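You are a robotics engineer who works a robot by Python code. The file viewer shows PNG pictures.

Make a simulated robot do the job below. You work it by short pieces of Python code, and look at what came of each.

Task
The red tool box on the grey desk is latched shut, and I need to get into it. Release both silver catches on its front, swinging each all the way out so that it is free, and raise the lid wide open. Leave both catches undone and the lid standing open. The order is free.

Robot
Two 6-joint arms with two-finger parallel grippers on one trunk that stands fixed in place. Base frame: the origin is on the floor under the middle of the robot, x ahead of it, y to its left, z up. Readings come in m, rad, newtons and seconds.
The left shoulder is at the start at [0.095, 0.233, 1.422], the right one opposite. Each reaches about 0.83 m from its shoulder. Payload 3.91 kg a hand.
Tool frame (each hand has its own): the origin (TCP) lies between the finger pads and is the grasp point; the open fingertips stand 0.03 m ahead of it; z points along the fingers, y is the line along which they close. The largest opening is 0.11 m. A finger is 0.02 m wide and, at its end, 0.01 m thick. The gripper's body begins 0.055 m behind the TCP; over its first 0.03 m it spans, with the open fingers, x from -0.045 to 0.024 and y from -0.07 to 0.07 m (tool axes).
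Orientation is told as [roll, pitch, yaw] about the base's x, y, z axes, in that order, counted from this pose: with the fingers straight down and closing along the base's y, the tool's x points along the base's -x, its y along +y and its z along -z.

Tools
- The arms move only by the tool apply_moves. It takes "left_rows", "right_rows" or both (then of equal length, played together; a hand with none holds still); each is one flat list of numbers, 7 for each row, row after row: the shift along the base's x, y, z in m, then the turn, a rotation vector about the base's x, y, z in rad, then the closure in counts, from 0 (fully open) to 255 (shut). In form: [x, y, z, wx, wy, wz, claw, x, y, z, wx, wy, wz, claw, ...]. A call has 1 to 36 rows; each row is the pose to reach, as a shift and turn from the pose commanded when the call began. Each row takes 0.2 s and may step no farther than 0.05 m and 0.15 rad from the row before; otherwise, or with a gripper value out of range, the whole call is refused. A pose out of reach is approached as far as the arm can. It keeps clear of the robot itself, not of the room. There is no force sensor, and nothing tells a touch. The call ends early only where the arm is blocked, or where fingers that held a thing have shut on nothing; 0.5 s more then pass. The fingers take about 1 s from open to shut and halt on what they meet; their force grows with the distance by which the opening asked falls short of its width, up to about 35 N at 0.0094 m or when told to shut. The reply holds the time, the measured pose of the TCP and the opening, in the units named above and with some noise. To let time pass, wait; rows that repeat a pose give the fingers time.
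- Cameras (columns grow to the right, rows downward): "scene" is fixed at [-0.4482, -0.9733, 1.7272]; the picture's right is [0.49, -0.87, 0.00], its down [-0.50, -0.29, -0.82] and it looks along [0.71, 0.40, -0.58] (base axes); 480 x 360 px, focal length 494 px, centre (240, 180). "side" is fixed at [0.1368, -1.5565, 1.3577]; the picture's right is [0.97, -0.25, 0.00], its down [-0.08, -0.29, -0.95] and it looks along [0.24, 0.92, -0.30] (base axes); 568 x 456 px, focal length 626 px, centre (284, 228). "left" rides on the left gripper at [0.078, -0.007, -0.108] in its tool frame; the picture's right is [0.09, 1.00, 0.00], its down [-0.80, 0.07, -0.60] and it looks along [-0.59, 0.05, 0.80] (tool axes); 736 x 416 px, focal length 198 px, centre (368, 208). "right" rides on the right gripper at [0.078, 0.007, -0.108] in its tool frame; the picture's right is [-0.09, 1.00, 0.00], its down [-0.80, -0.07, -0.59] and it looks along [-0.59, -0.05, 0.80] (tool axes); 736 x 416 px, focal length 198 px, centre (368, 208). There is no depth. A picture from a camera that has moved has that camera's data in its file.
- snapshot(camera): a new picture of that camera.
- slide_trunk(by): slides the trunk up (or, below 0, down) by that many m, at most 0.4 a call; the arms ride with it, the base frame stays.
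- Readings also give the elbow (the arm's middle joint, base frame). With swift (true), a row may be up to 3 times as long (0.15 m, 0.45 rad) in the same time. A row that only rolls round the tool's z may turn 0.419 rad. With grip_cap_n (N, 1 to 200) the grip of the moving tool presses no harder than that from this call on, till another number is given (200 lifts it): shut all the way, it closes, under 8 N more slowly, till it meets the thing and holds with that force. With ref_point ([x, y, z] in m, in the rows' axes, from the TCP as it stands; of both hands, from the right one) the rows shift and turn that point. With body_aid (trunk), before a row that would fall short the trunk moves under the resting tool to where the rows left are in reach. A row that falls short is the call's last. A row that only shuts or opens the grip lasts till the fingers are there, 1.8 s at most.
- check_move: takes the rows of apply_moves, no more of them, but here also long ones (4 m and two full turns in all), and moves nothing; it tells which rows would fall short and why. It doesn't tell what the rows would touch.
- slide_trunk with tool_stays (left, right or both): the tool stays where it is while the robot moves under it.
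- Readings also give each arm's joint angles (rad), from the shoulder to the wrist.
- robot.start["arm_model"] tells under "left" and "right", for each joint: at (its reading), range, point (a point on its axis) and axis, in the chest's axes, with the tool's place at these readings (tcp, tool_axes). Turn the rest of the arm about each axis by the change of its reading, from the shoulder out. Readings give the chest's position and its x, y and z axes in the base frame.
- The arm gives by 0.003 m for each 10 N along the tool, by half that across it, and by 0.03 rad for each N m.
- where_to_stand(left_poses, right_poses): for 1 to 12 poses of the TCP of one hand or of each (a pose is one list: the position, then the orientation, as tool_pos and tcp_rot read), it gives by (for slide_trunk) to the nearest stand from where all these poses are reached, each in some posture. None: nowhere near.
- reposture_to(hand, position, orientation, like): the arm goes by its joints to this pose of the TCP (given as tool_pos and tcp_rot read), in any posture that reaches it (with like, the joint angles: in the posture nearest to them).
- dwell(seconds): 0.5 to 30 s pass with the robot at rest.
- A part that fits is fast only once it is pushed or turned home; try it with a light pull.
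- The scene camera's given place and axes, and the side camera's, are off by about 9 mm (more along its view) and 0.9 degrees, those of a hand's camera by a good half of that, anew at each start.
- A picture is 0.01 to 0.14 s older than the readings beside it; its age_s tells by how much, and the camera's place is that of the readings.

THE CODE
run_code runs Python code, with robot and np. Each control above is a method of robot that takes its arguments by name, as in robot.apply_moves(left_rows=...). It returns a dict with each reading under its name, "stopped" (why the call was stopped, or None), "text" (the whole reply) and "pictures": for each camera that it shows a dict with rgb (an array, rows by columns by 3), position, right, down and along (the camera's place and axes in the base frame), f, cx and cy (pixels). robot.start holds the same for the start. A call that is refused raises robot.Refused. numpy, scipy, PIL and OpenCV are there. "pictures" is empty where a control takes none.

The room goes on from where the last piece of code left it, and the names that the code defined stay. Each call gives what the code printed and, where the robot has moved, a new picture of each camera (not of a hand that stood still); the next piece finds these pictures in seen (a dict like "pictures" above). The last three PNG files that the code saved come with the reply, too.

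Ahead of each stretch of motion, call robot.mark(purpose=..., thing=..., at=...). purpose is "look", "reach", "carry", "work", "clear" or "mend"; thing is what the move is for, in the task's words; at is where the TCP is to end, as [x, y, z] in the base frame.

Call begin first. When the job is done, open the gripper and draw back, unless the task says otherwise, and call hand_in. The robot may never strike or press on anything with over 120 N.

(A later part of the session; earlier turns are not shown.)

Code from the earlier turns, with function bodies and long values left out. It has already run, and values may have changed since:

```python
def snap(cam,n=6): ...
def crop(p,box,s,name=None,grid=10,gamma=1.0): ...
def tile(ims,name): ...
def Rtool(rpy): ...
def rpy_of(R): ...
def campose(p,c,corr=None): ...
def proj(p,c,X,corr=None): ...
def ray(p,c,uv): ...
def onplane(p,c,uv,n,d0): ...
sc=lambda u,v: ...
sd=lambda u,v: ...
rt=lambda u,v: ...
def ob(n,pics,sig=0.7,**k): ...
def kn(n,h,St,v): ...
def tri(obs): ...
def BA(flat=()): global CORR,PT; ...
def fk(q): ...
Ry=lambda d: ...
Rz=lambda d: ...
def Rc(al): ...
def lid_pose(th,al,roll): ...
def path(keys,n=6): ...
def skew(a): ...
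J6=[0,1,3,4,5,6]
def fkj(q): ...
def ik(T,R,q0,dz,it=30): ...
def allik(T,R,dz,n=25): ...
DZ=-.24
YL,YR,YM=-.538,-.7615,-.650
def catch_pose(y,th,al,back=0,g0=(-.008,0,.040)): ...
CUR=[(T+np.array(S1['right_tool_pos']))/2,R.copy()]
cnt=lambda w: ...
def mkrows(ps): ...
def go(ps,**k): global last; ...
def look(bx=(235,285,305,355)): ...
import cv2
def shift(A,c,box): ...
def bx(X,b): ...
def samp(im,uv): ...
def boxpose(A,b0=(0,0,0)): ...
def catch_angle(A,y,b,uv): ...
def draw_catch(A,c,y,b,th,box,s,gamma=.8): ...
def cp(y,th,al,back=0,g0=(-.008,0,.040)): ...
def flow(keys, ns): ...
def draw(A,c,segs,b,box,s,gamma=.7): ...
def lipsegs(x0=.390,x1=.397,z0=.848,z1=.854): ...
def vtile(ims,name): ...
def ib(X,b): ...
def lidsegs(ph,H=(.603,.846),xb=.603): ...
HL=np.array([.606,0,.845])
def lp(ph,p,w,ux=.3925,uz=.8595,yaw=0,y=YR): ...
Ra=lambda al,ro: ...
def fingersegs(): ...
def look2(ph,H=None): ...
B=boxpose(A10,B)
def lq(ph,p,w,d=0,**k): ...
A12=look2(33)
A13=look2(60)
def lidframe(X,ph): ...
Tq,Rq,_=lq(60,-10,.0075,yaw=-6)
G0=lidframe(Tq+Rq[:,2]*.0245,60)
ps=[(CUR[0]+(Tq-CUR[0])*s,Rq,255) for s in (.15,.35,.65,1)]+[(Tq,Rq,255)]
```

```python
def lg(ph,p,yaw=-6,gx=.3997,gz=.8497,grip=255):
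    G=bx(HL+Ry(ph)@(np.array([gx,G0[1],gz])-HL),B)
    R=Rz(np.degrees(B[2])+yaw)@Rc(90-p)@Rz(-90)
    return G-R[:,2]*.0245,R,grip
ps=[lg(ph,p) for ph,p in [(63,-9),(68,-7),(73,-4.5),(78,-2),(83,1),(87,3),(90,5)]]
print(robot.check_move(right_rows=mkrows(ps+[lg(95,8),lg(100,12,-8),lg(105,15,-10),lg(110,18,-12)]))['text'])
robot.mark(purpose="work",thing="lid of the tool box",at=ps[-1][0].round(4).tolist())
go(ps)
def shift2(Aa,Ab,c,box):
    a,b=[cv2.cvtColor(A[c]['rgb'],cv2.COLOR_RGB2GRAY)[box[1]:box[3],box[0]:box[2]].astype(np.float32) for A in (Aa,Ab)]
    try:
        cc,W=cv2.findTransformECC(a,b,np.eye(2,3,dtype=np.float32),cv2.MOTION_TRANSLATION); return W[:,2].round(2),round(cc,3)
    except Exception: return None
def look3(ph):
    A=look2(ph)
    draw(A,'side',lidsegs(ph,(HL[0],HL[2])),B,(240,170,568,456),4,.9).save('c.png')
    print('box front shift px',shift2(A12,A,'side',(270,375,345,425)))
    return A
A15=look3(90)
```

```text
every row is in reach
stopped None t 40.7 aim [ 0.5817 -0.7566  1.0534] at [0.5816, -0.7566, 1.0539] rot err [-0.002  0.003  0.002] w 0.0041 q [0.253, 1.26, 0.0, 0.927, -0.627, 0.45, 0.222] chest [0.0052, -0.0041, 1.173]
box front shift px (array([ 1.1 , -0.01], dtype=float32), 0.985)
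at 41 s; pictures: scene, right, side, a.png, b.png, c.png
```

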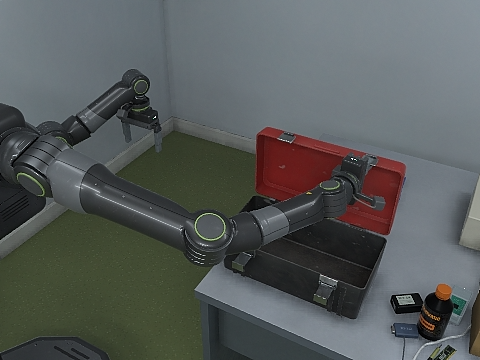

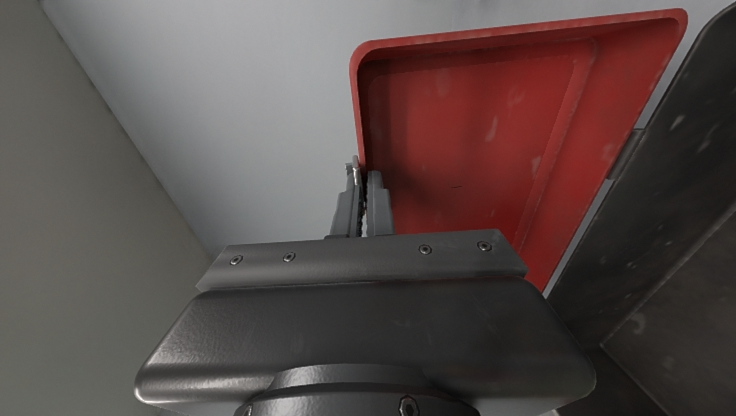

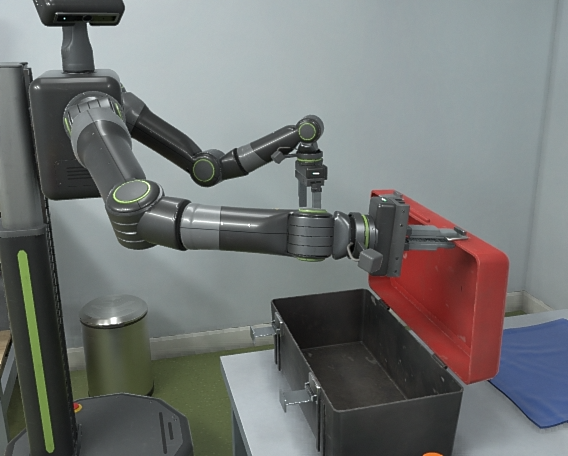

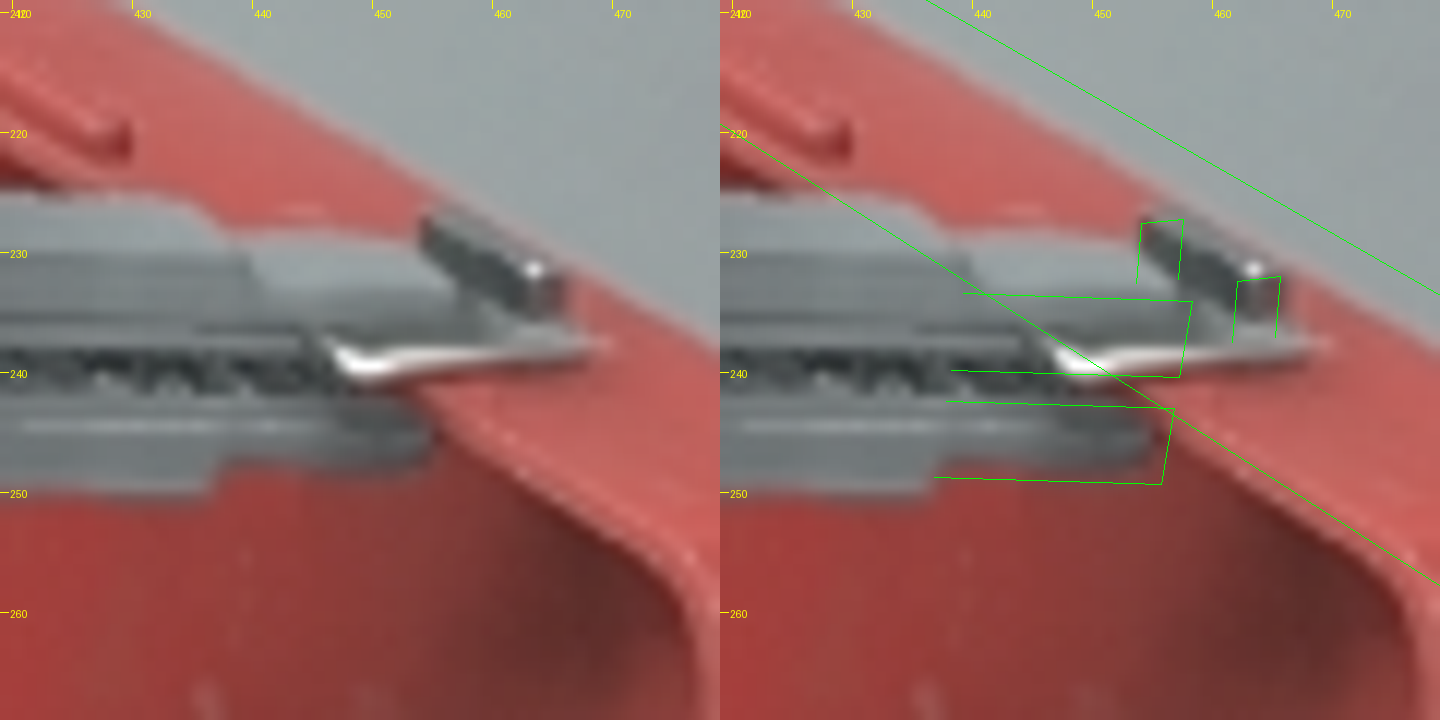

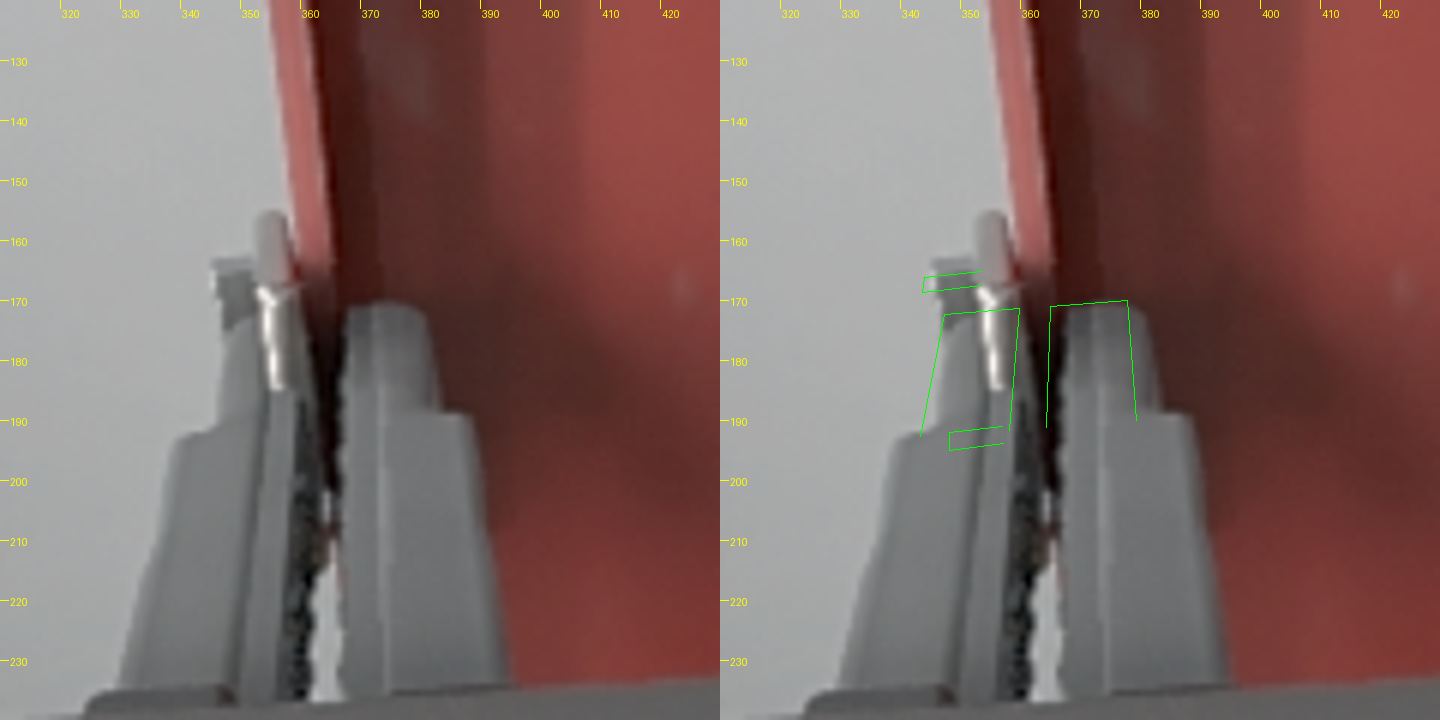

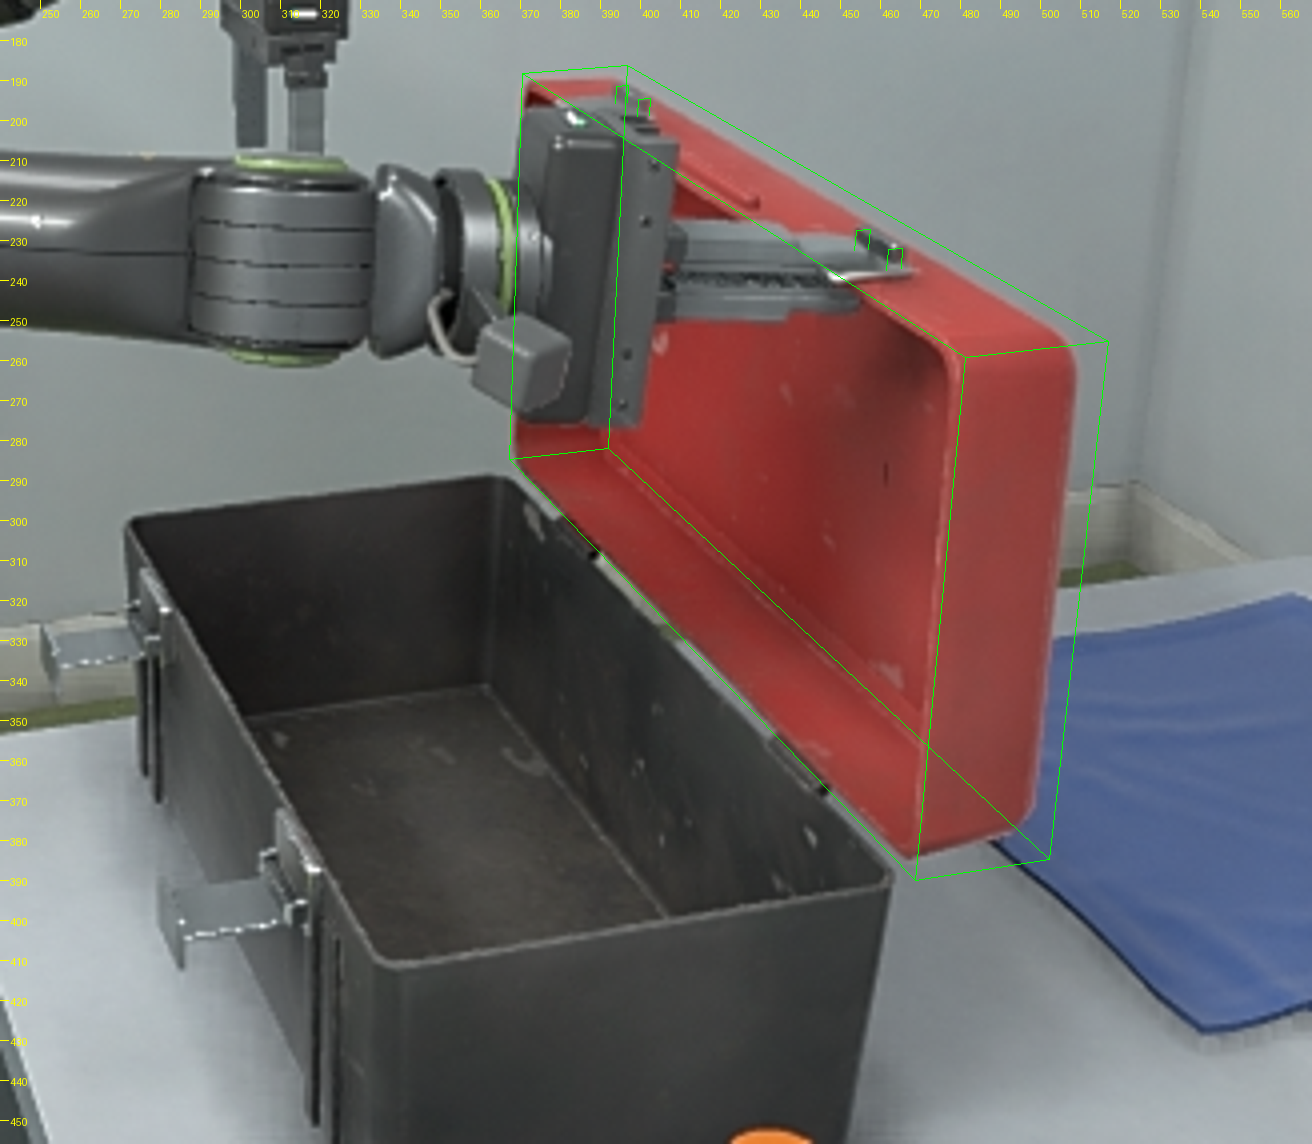

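```python
ps=[lg(93,7),lg(96.5,9.5,-7),lg(99.5,12,-8)]
robot.mark(purpose="work",thing="lid of the tool box",at=ps[-1][0].round(4).tolist())
go(ps)
A16=look3(99.5)
```

```text
stopped None t 41.8 aim [ 0.6162 -0.7561  1.0528] at [0.6169, -0.7558, 1.0544] rot err [-0.004  0.002  0.   ] w 0.0047 q [0.447, 1.203, 0.0, 0.836, -1.176, 0.522, 0.616] chest [0.0044, -0.004, 1.1737]
box front shift px (array([1.1 , 0.01], dtype=float32), 0.984)
at 42 s; pictures: scene, right, side, a.png, b.png, c.png
```

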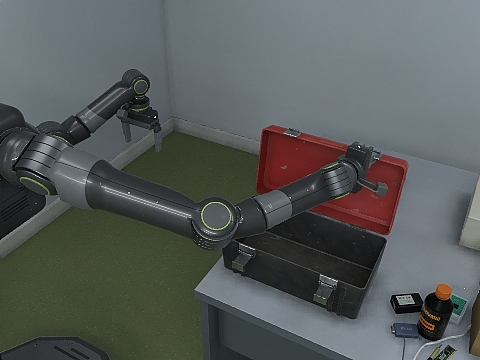

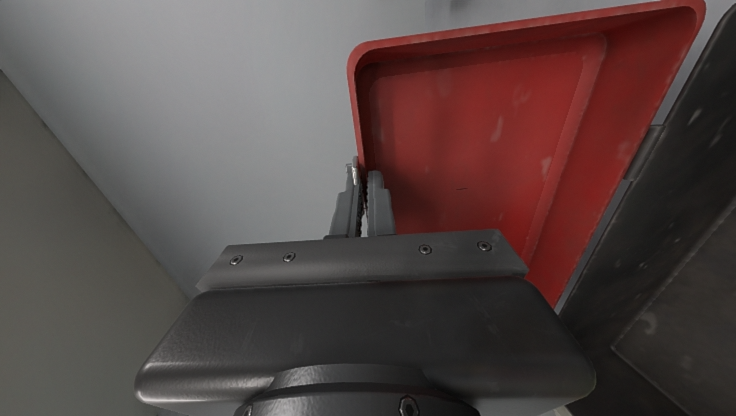

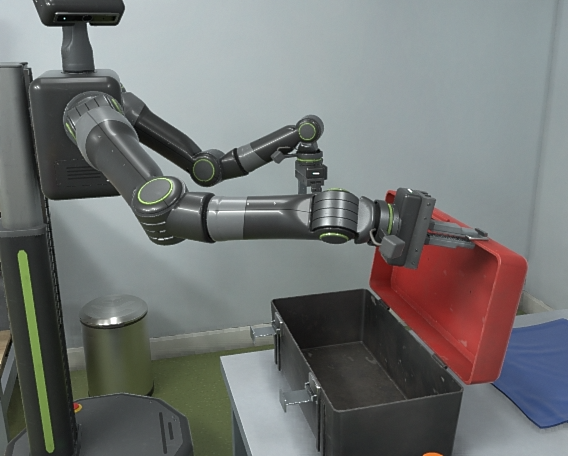

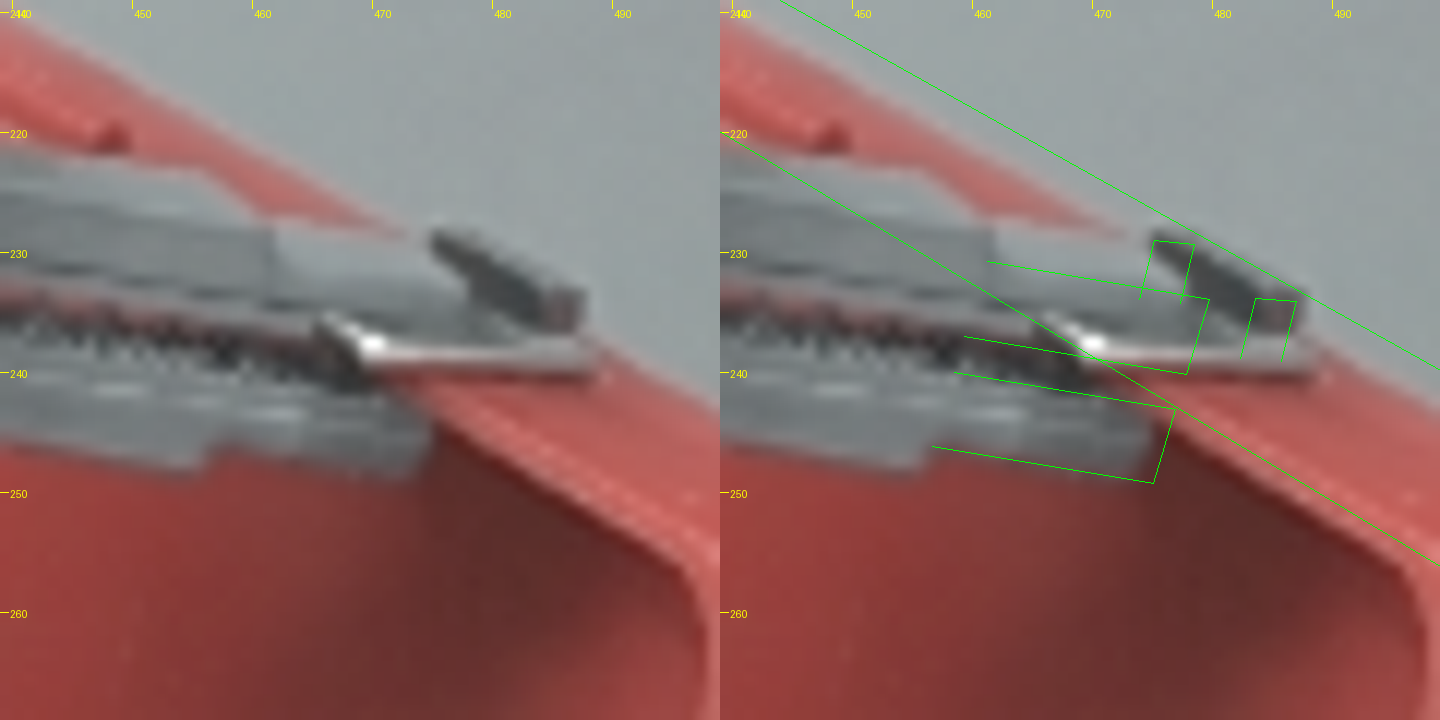

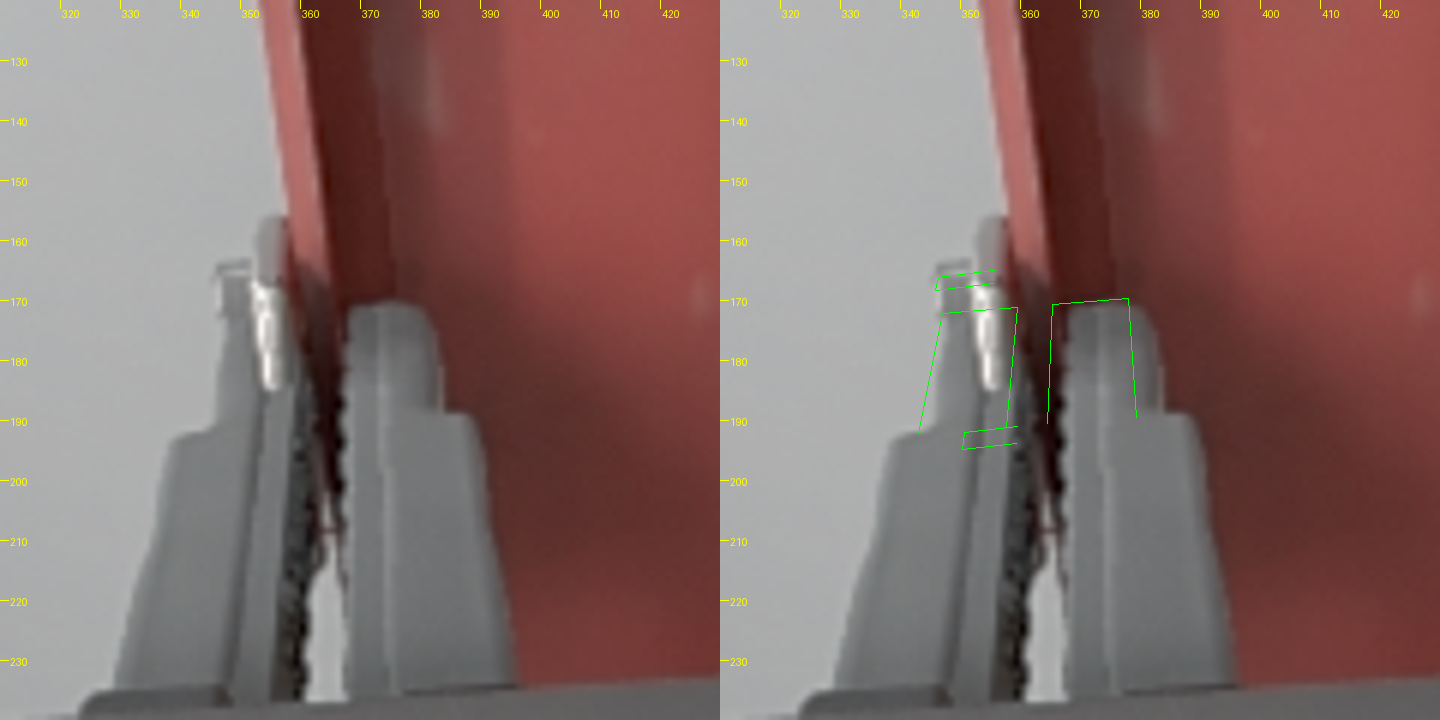

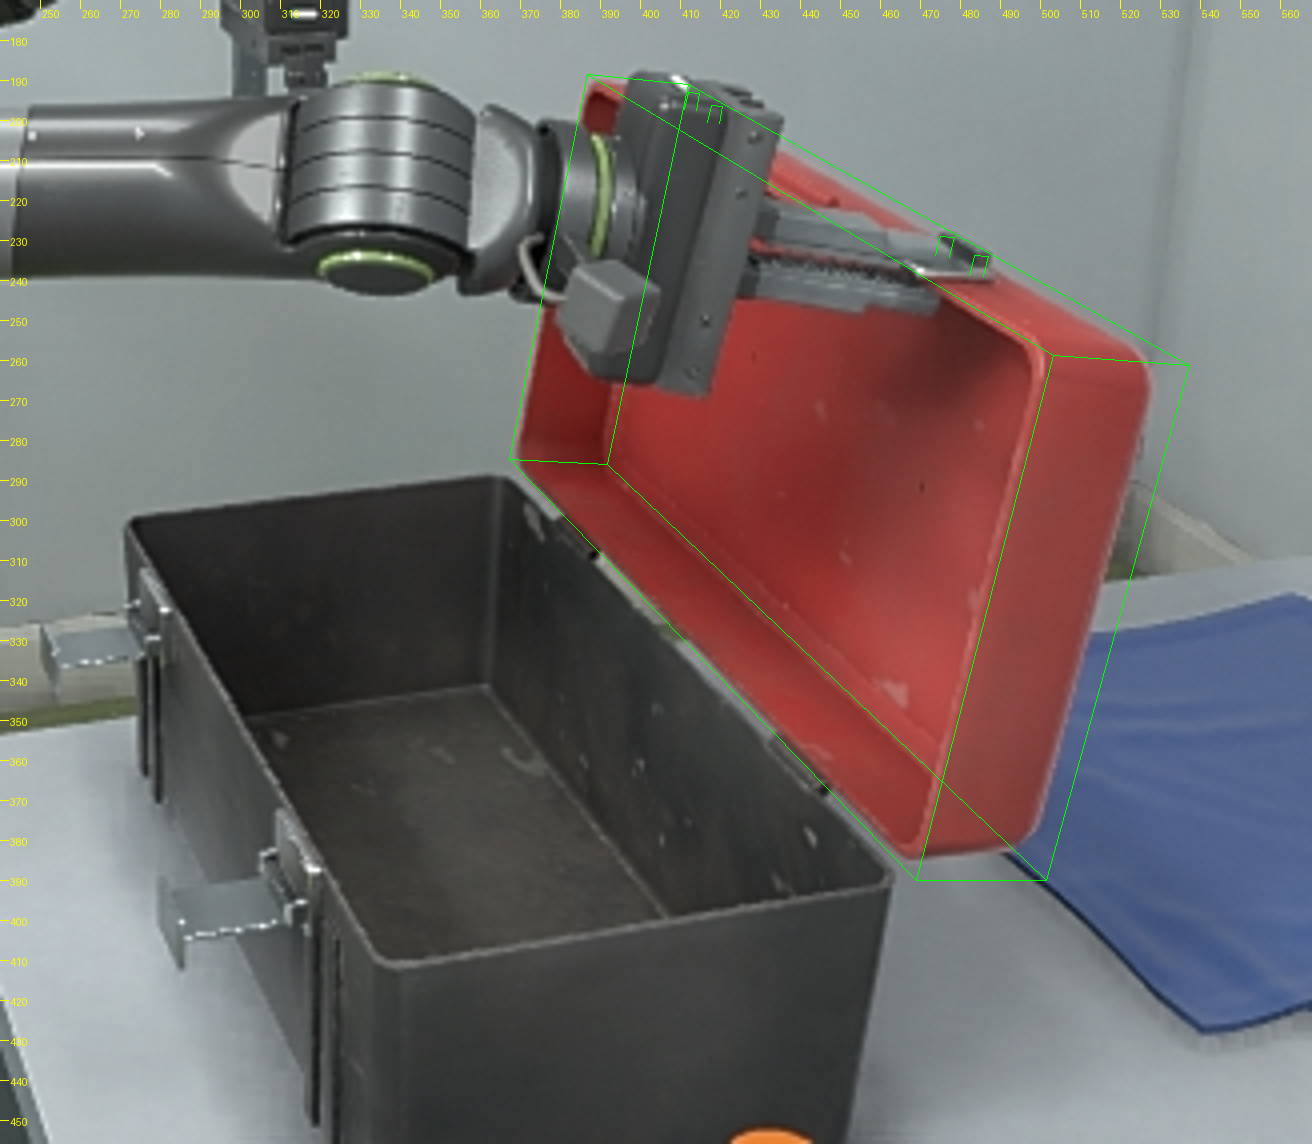

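```python
ps=[lg(102,13.5,-9,.3992),lg(104.5,15,-10,.3988)]
robot.mark(purpose="work",thing="lid of the tool box",at=ps[-1][0].round(4).tolist())
go(ps)
A17=look3(104.5)
```

```text
stopped None t 42.7 aim [ 0.6344 -0.7554  1.0508] at [0.6343, -0.7549, 1.0526] rot err [-0.004  0.009  0.   ] w 0.0056 q [0.543, 1.166, 0.0, 0.787, -1.407, 0.56, 0.757] chest [0.0047, -0.0042, 1.1736]
box front shift px (array([ 1.17, -0.02], dtype=float32), 0.982)
at 43 s; pictures: scene, right, side, a.png, b.png, c.png
```

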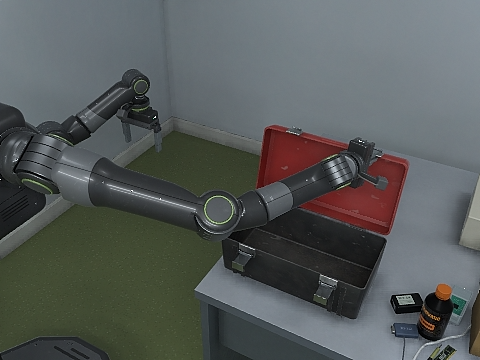

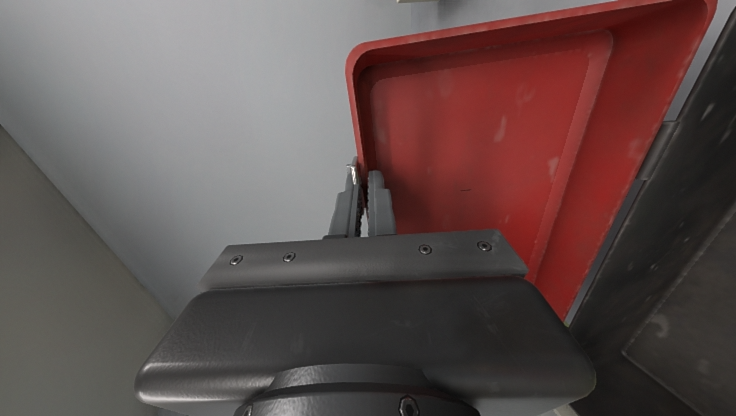

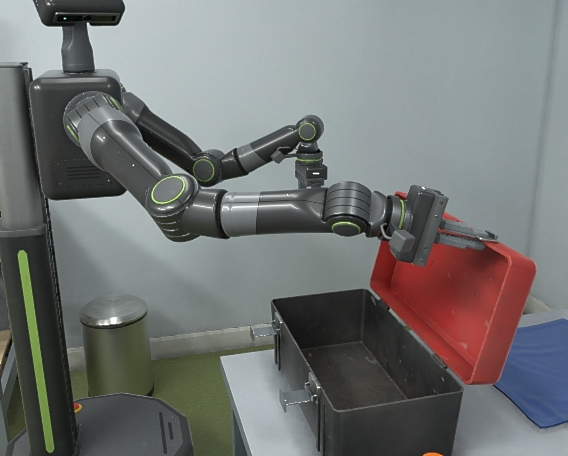

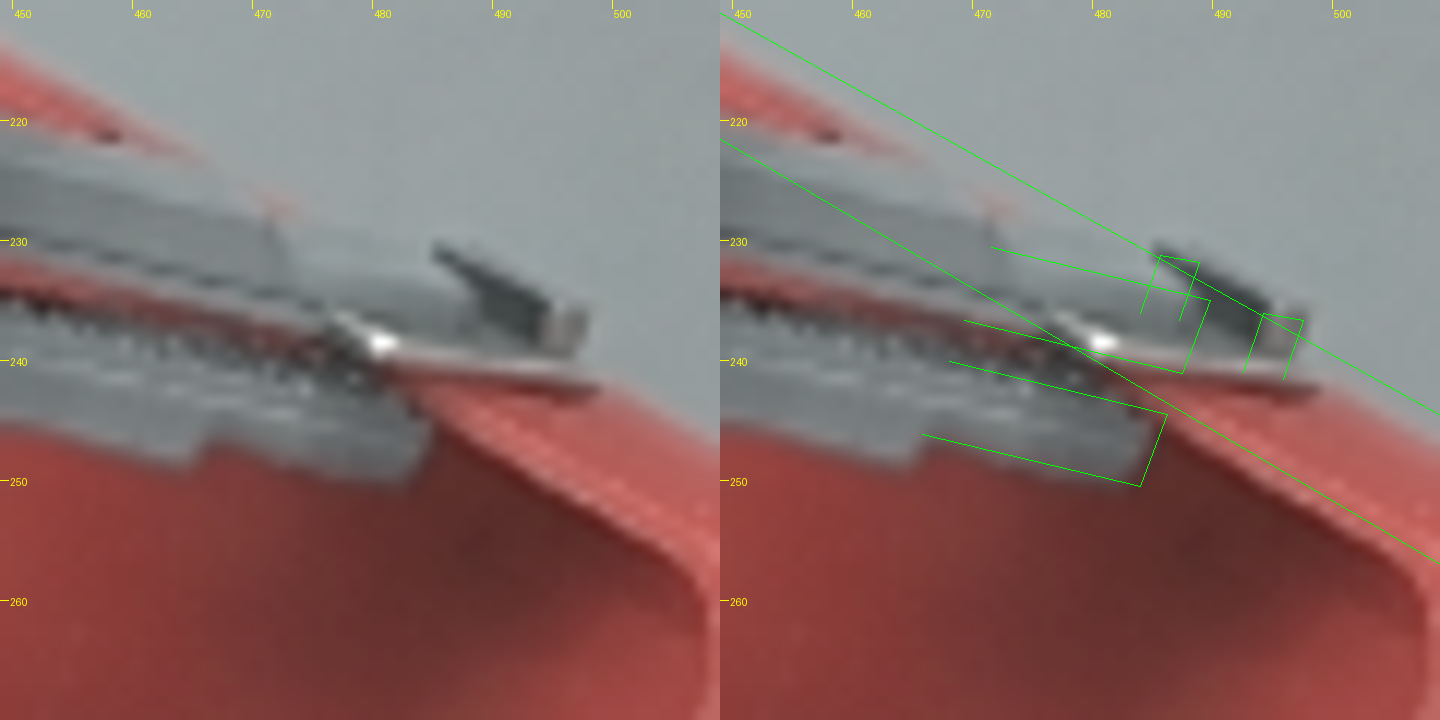

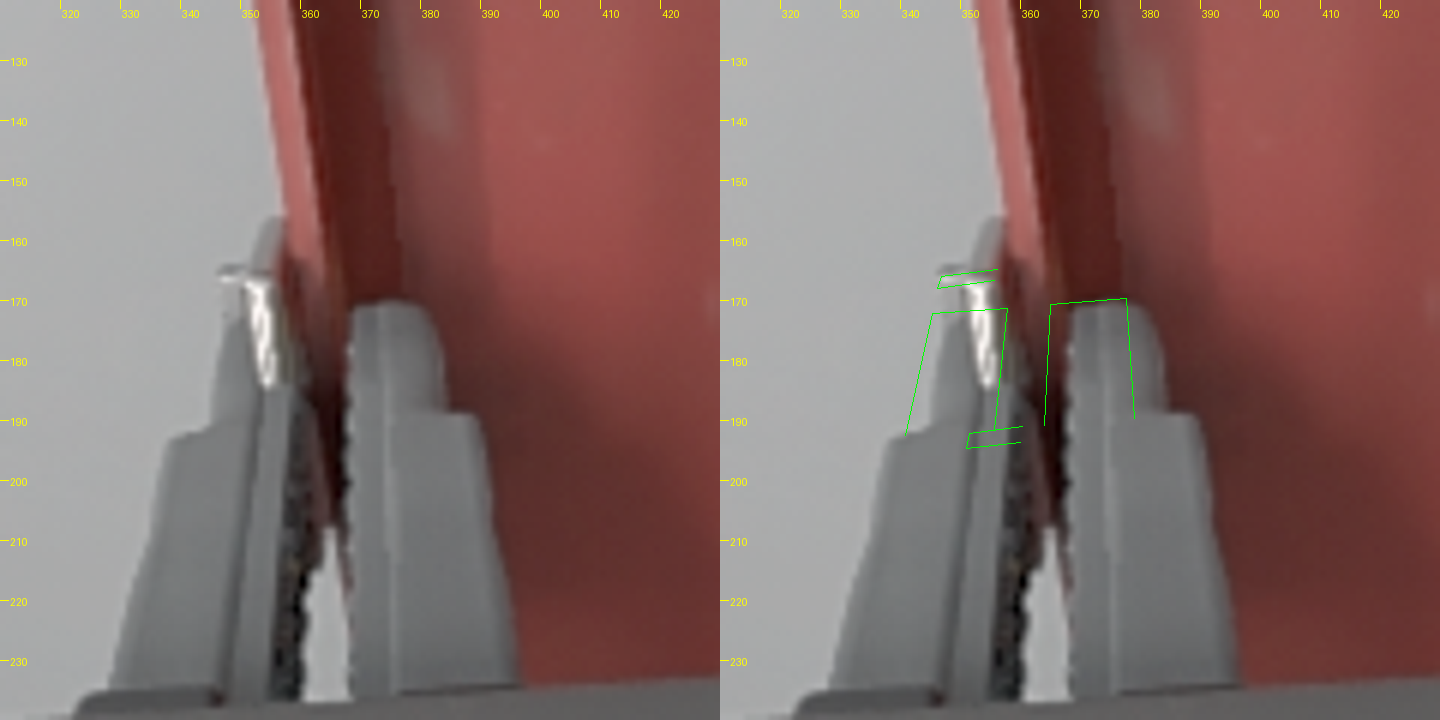

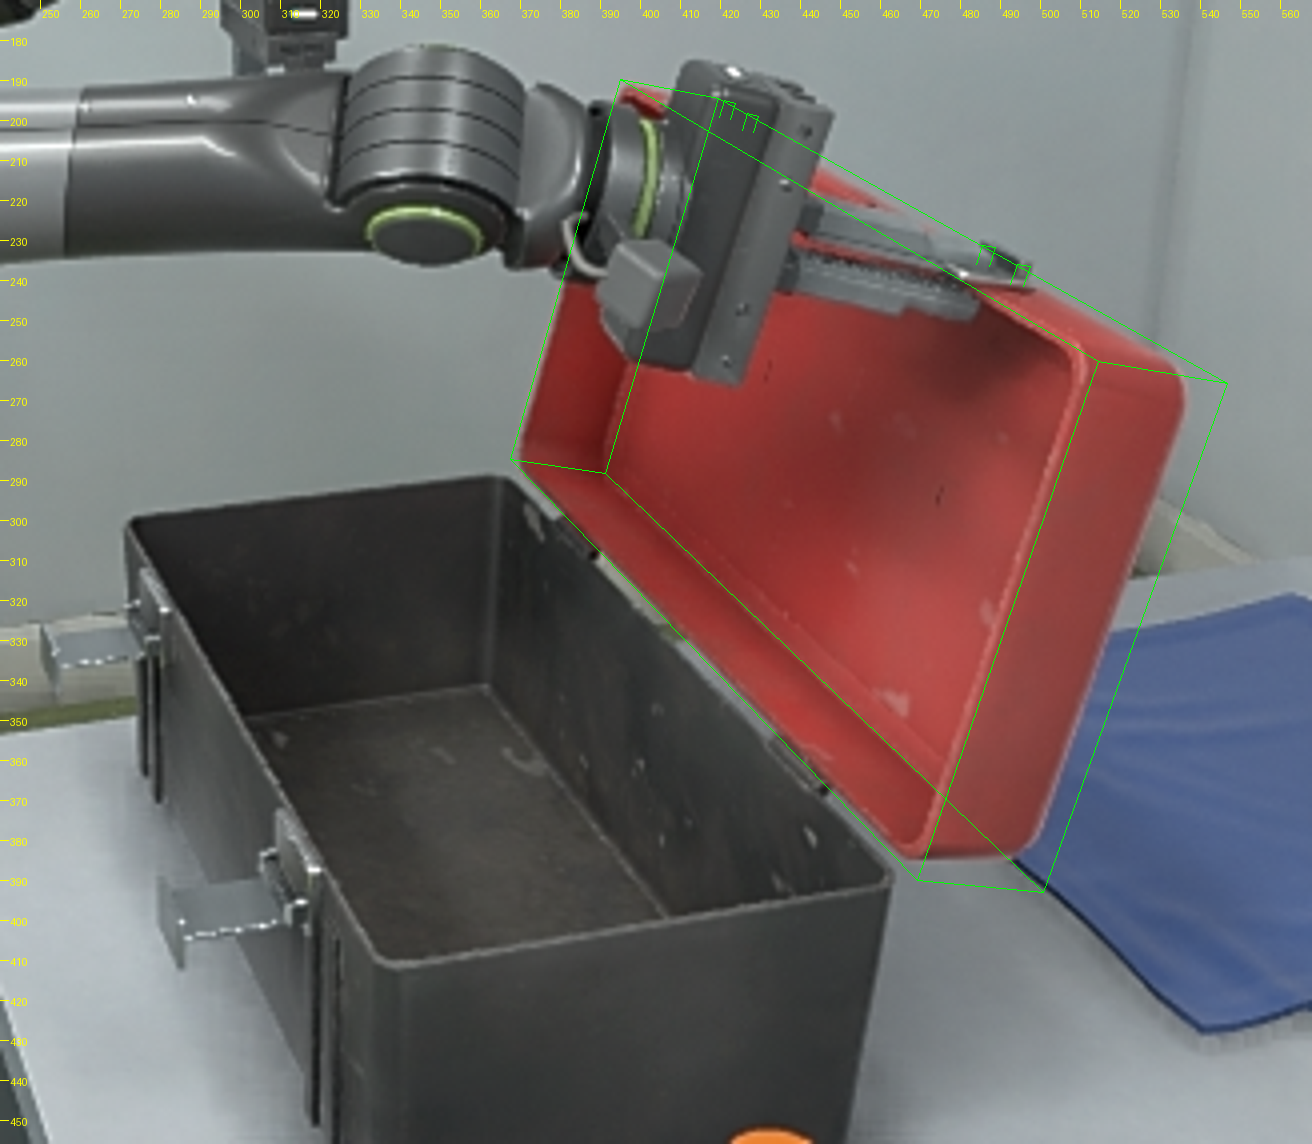

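```python
ps=[lg(106.3,16.3,-11,.3978),lg(108.3,17.5,-12,.3972)]
robot.mark(purpose="work",thing="lid of the tool box",at=ps[-1][0].round(4).tolist())
go(ps)
A18=look3(108.3)
```

```text
stopped None t 43.9 aim [ 0.6485 -0.7548  1.0491] at [0.6468, -0.7545, 1.0488] rot err [-0.001  0.006  0.005] w 0.006 q [0.623, 1.134, 0.0, 0.733, -1.566, 0.593, 0.845] chest [0.0041, -0.0039, 1.1737]
box front shift px (array([ 2.96, -3.97], dtype=float32), 0.977)
at 44 s; pictures: scene, right, side, a.png, b.png, c.png
```

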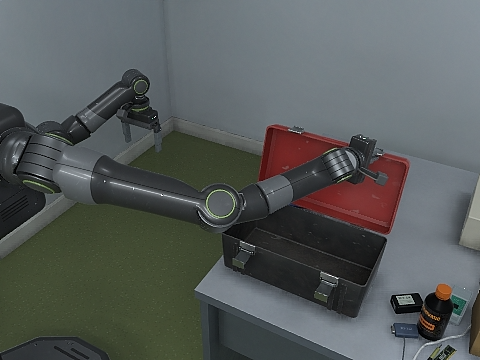

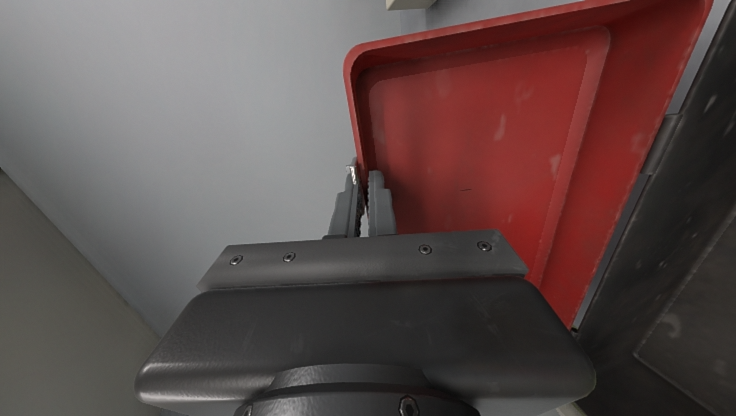

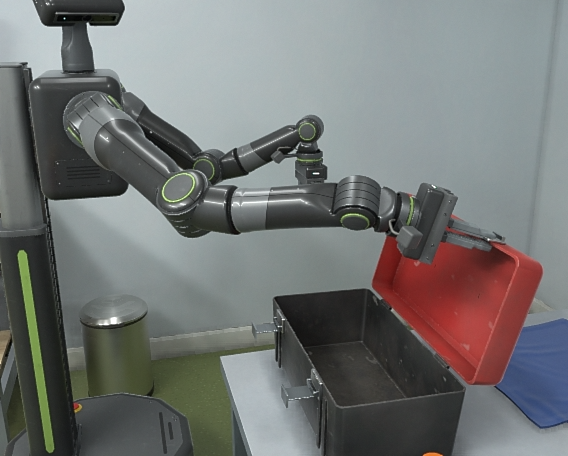

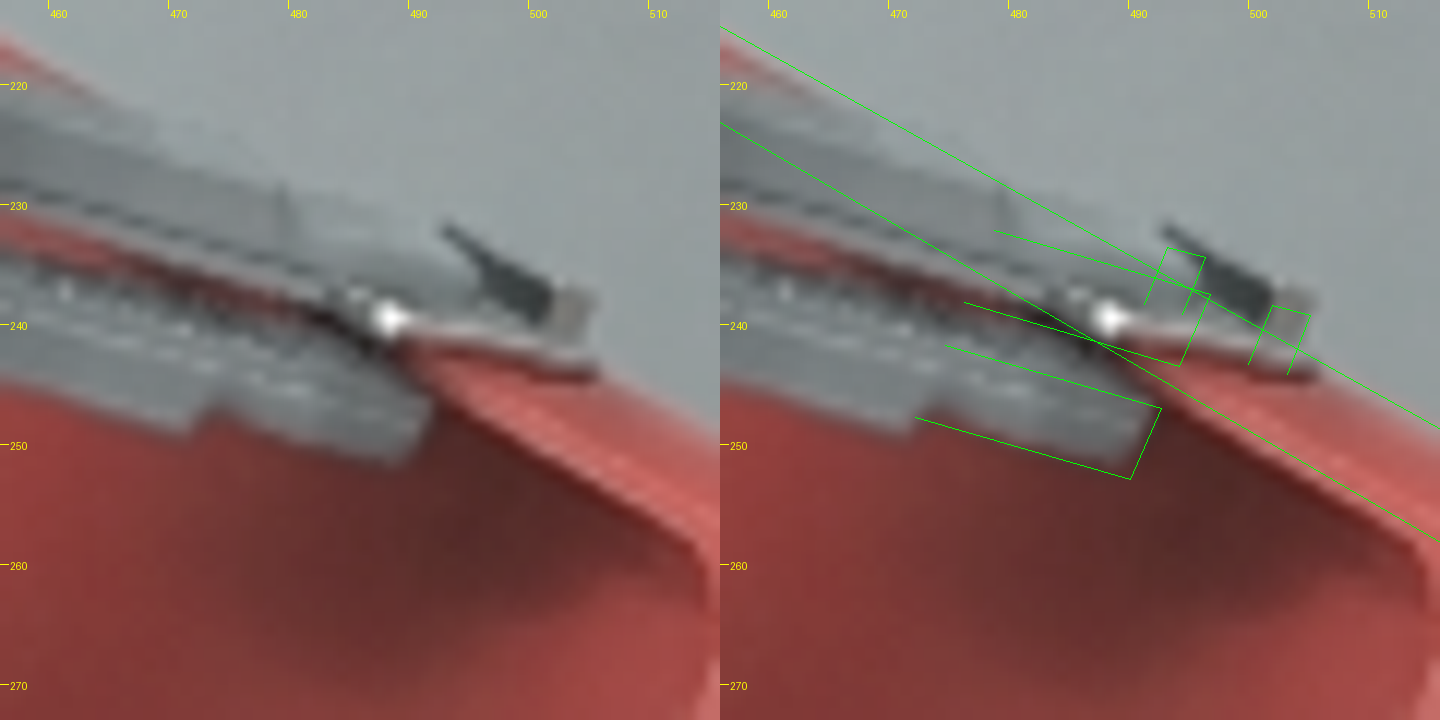

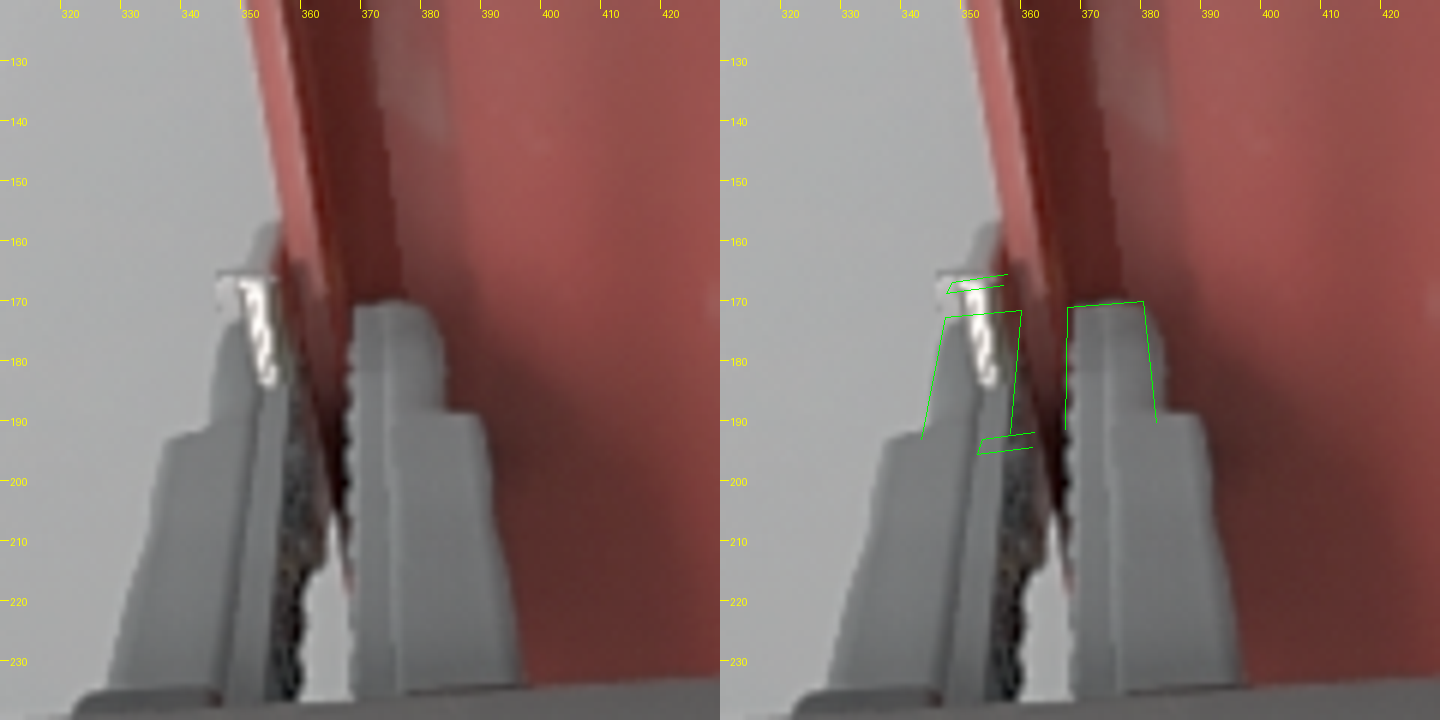

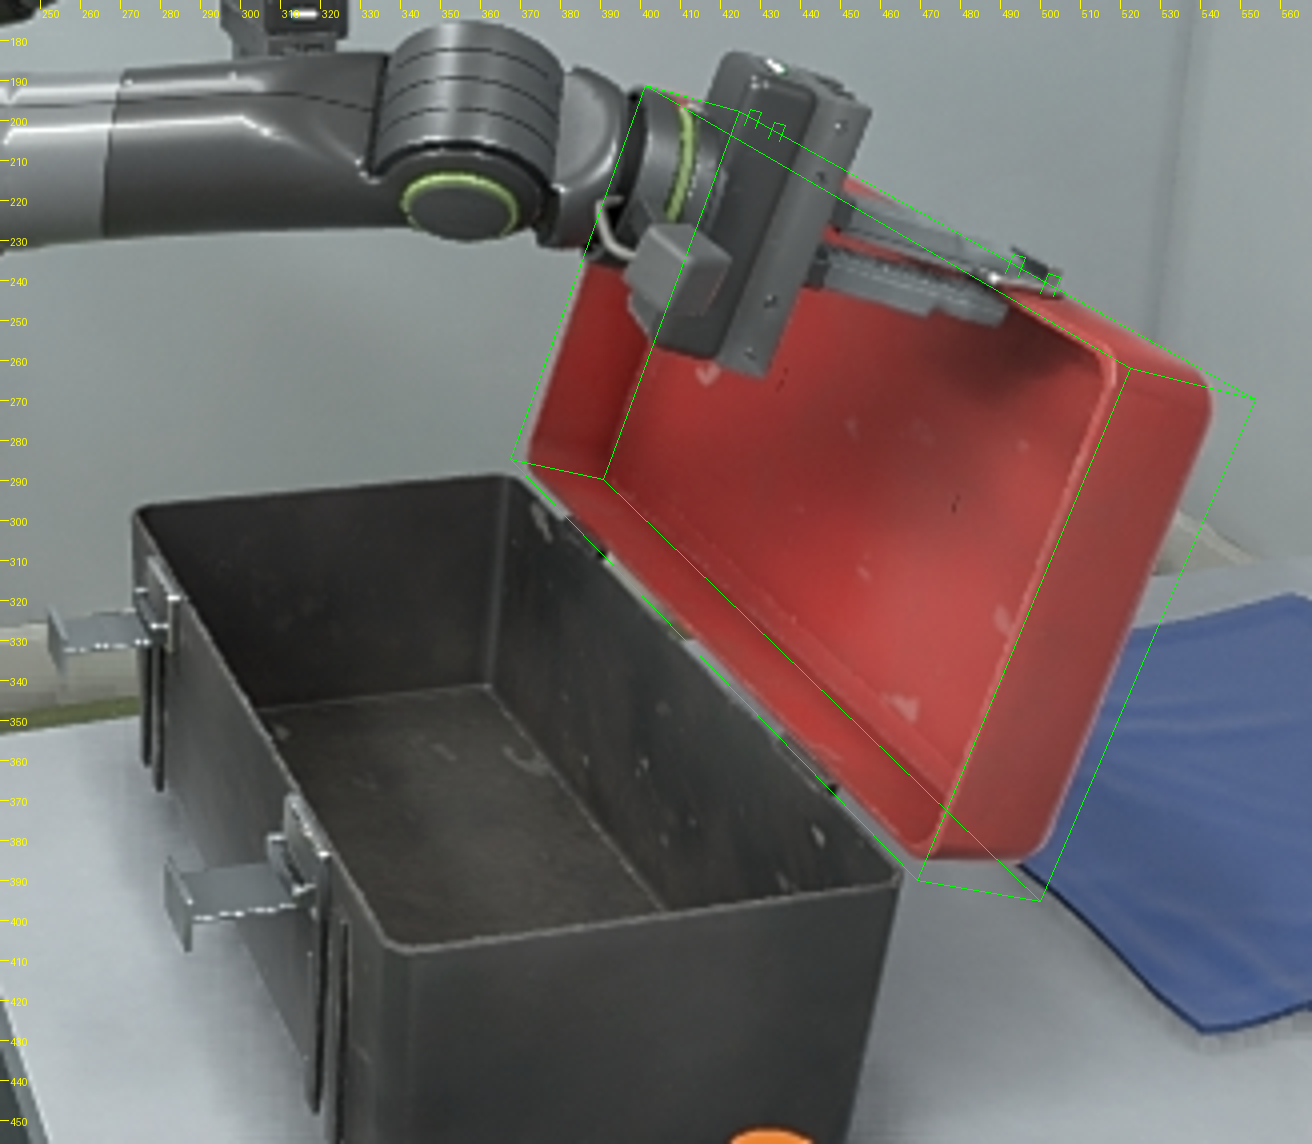

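```python
ps=[lg(106.5,16.3,-11,.3976),lg(105.3,15.4,-10.3,.3978),lg(104.6,15,-10,.3979)]
robot.mark(purpose="mend",thing="lid of the tool box",at=ps[-1][0].round(4).tolist())
go(ps)
A19={'side':snap('side',3)}
s=shift2(A12,A19,'side',(270,375,345,425)); print(s)
if s is not None and abs(s[0][1])<1.0:
    Tend=np.array([.47,-.72,1.085])
    robot.mark(purpose="clear",thing="lid of the tool box",at=Tend.tolist())
    go([(CUR[0],CUR[1],cnt(.025))])
    Rend=Rz(-4)@Rc(84)@Rz(-90)
    ps=flow([(CUR[0]-CUR[1][:,2]*.012,CUR[1],cnt(.04)),(CUR[0]-CUR[1][:,2]*.06,CUR[1],cnt(.08)),(Tend,CUR[1],0)],[1,2,5])
    q=np.array(last['right_joint angles'])
    for T_,R_,_ in ps:
        q,e=ik(T_,R_,q,DZ); print(q[J6].round(2),round(e,4))
    print(robot.check_move(right_rows=mkrows(ps))['text'])
```

```text
stopped None t 45.0 aim [ 0.635  -0.7554  1.0515] at [0.6347, -0.7552, 1.0515] rot err [0.003 0.007 0.003] w 0.0057 q [0.55, 1.164, 0.0, 0.778, -1.401, 0.565, 0.752] chest [0.0059, -0.0038, 1.1731]
(array([ 1.52, -0.01], dtype=float32), 0.98)
stopped None t 46.3 aim [ 0.635  -0.7554  1.0515] at [0.6339, -0.7557, 1.0512] rot err [0.003 0.007 0.003] w 0.0245 q [0.553, 1.166, 0.0, 0.775, -1.403, 0.569, 0.754] chest [0.0051, -0.0044, 1.1732]
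[ 0.52  1.17  0.79 -1.37  0.56  0.75] 0.0
[ 0.39  1.23  0.92 -1.34  0.51  0.84] 0.0
[ 0.24  1.32  1.05 -1.27  0.43  0.91] 0.0001
[ 0.09  1.4   1.15 -1.13  0.35  0.92] 0.0
[-0.09  1.51  1.24 -0.83  0.24  0.77] 0.0
[-0.33  1.66  1.32  0.25  0.16 -0.11] 0.0
[-0.66  1.87  1.37  1.49  0.35 -1.09] 0.0168
[-0.64  1.79  1.48  1.52  0.34 -1.23] 0.0704
right hand would fall short: row 6, 7, 8 (row 6: the arm can't take that pose from this posture; short by 0.008 m and 0.0 rad; the last pose is in reach with the trunk moved by 0.1 m; with body_aid the robot looks for a place from which the rows are in reach)
at 46 s; pictures: scene, right, side
```

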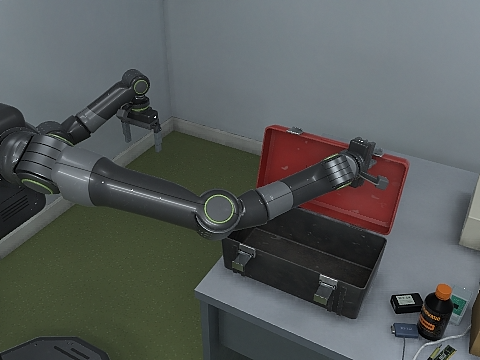

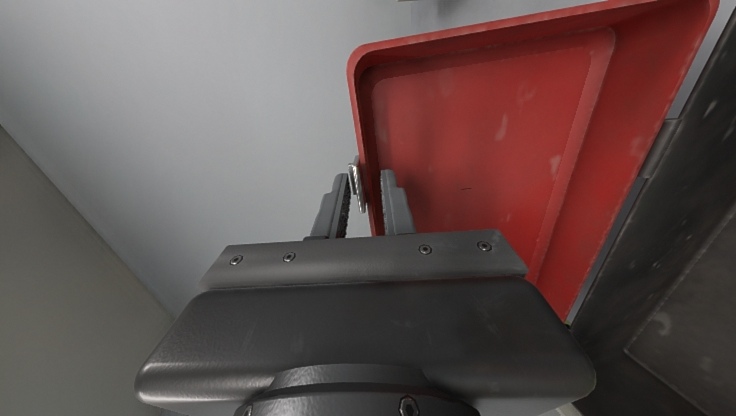

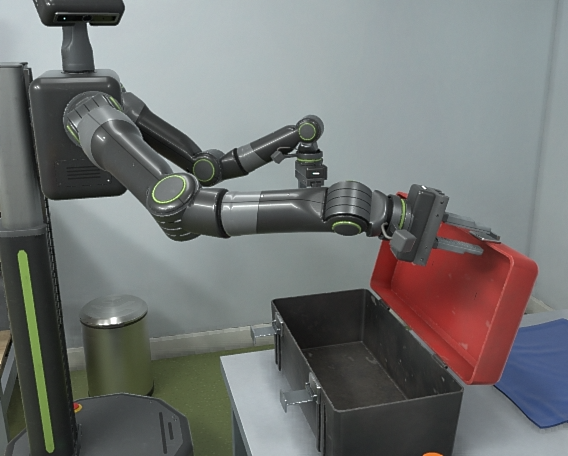

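```python
Tend=np.array([.495,-.75,1.055]); Rend=Rz(6)@Rc(92)@Rz(-90)
ps=flow([(CUR[0]-CUR[1][:,2]*.012,CUR[1],cnt(.04)),(np.array([.58,-.752,1.057]),Rz(-3)@Rc(81)@Rz(-90),cnt(.08)),(Tend,Rend,0)],[1,2,4])
q=np.array(last['right_joint angles']); ok=True
for T_,R_,_ in ps:
    q2,e=ik(T_,R_,q,DZ); ok&=e<.002 and np.abs(q2-q).max()<.6; q=q2; print(q[J6].round(2),round(e,4))
c=robot.check_move(right_rows=mkrows(ps))['text']; print(c,ok)
if ok and c.startswith('every row'):
    robot.mark(purpose="clear",thing="lid of the tool box",at=Tend.tolist())
    go(ps,grip_cap_n=200)
    AF={c:snap(c,3) for c in ['side','scene']}
    BF=B+np.array([.0025,0,.003])
    draw(AF,'side',lidsegs(105,(HL[0],HL[2])),BF,(240,170,568,456),4,.9).save('a.png')
    tile([draw_catch(AF,'side',YR,BF,90,(270,372,320,422),12),draw_catch(AF,'side',YL,BF,90,(245,305,295,355),12)],'b.png')
    crop(AF['scene'],(190,110,480,360),4,'c.png',grid=0,gamma=.8)
    print(shift2(A12,AF,'side',(270,375,345,425)))
```

```text
[ 0.52  1.17  0.79 -1.37  0.56  0.75] 0.0
[ 0.42  1.21  0.84 -1.13  0.55  0.59] 0.0
[ 0.32  1.25  0.85 -0.79  0.58  0.32] 0.0001
[ 0.23  1.28  0.86 -0.53  0.62  0.14] 0.0
[ 0.14  1.31  0.87 -0.31  0.68 -0.01] 0.0
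[ 0.06  1.33  0.88 -0.12  0.74 -0.14] 0.0
[-0.03  1.35  0.89  0.04  0.8  -0.25] 0.0
every row is in reach True
stopped None t 48.2 aim [ 0.495 -0.75   1.055] at [0.4941, -0.7503, 1.0558] rot err [-0.003  0.     0.   ] w 0.11 q [-0.08, 1.379, 0.0, 0.942, 0.126, 0.777, -0.293] chest [0.0034, -0.0047, 1.1738]
(array([ 1.47, -0.01], dtype=float32), 0.984)
at 48 s; pictures: scene, right, side, a.png, b.png, c.png
```

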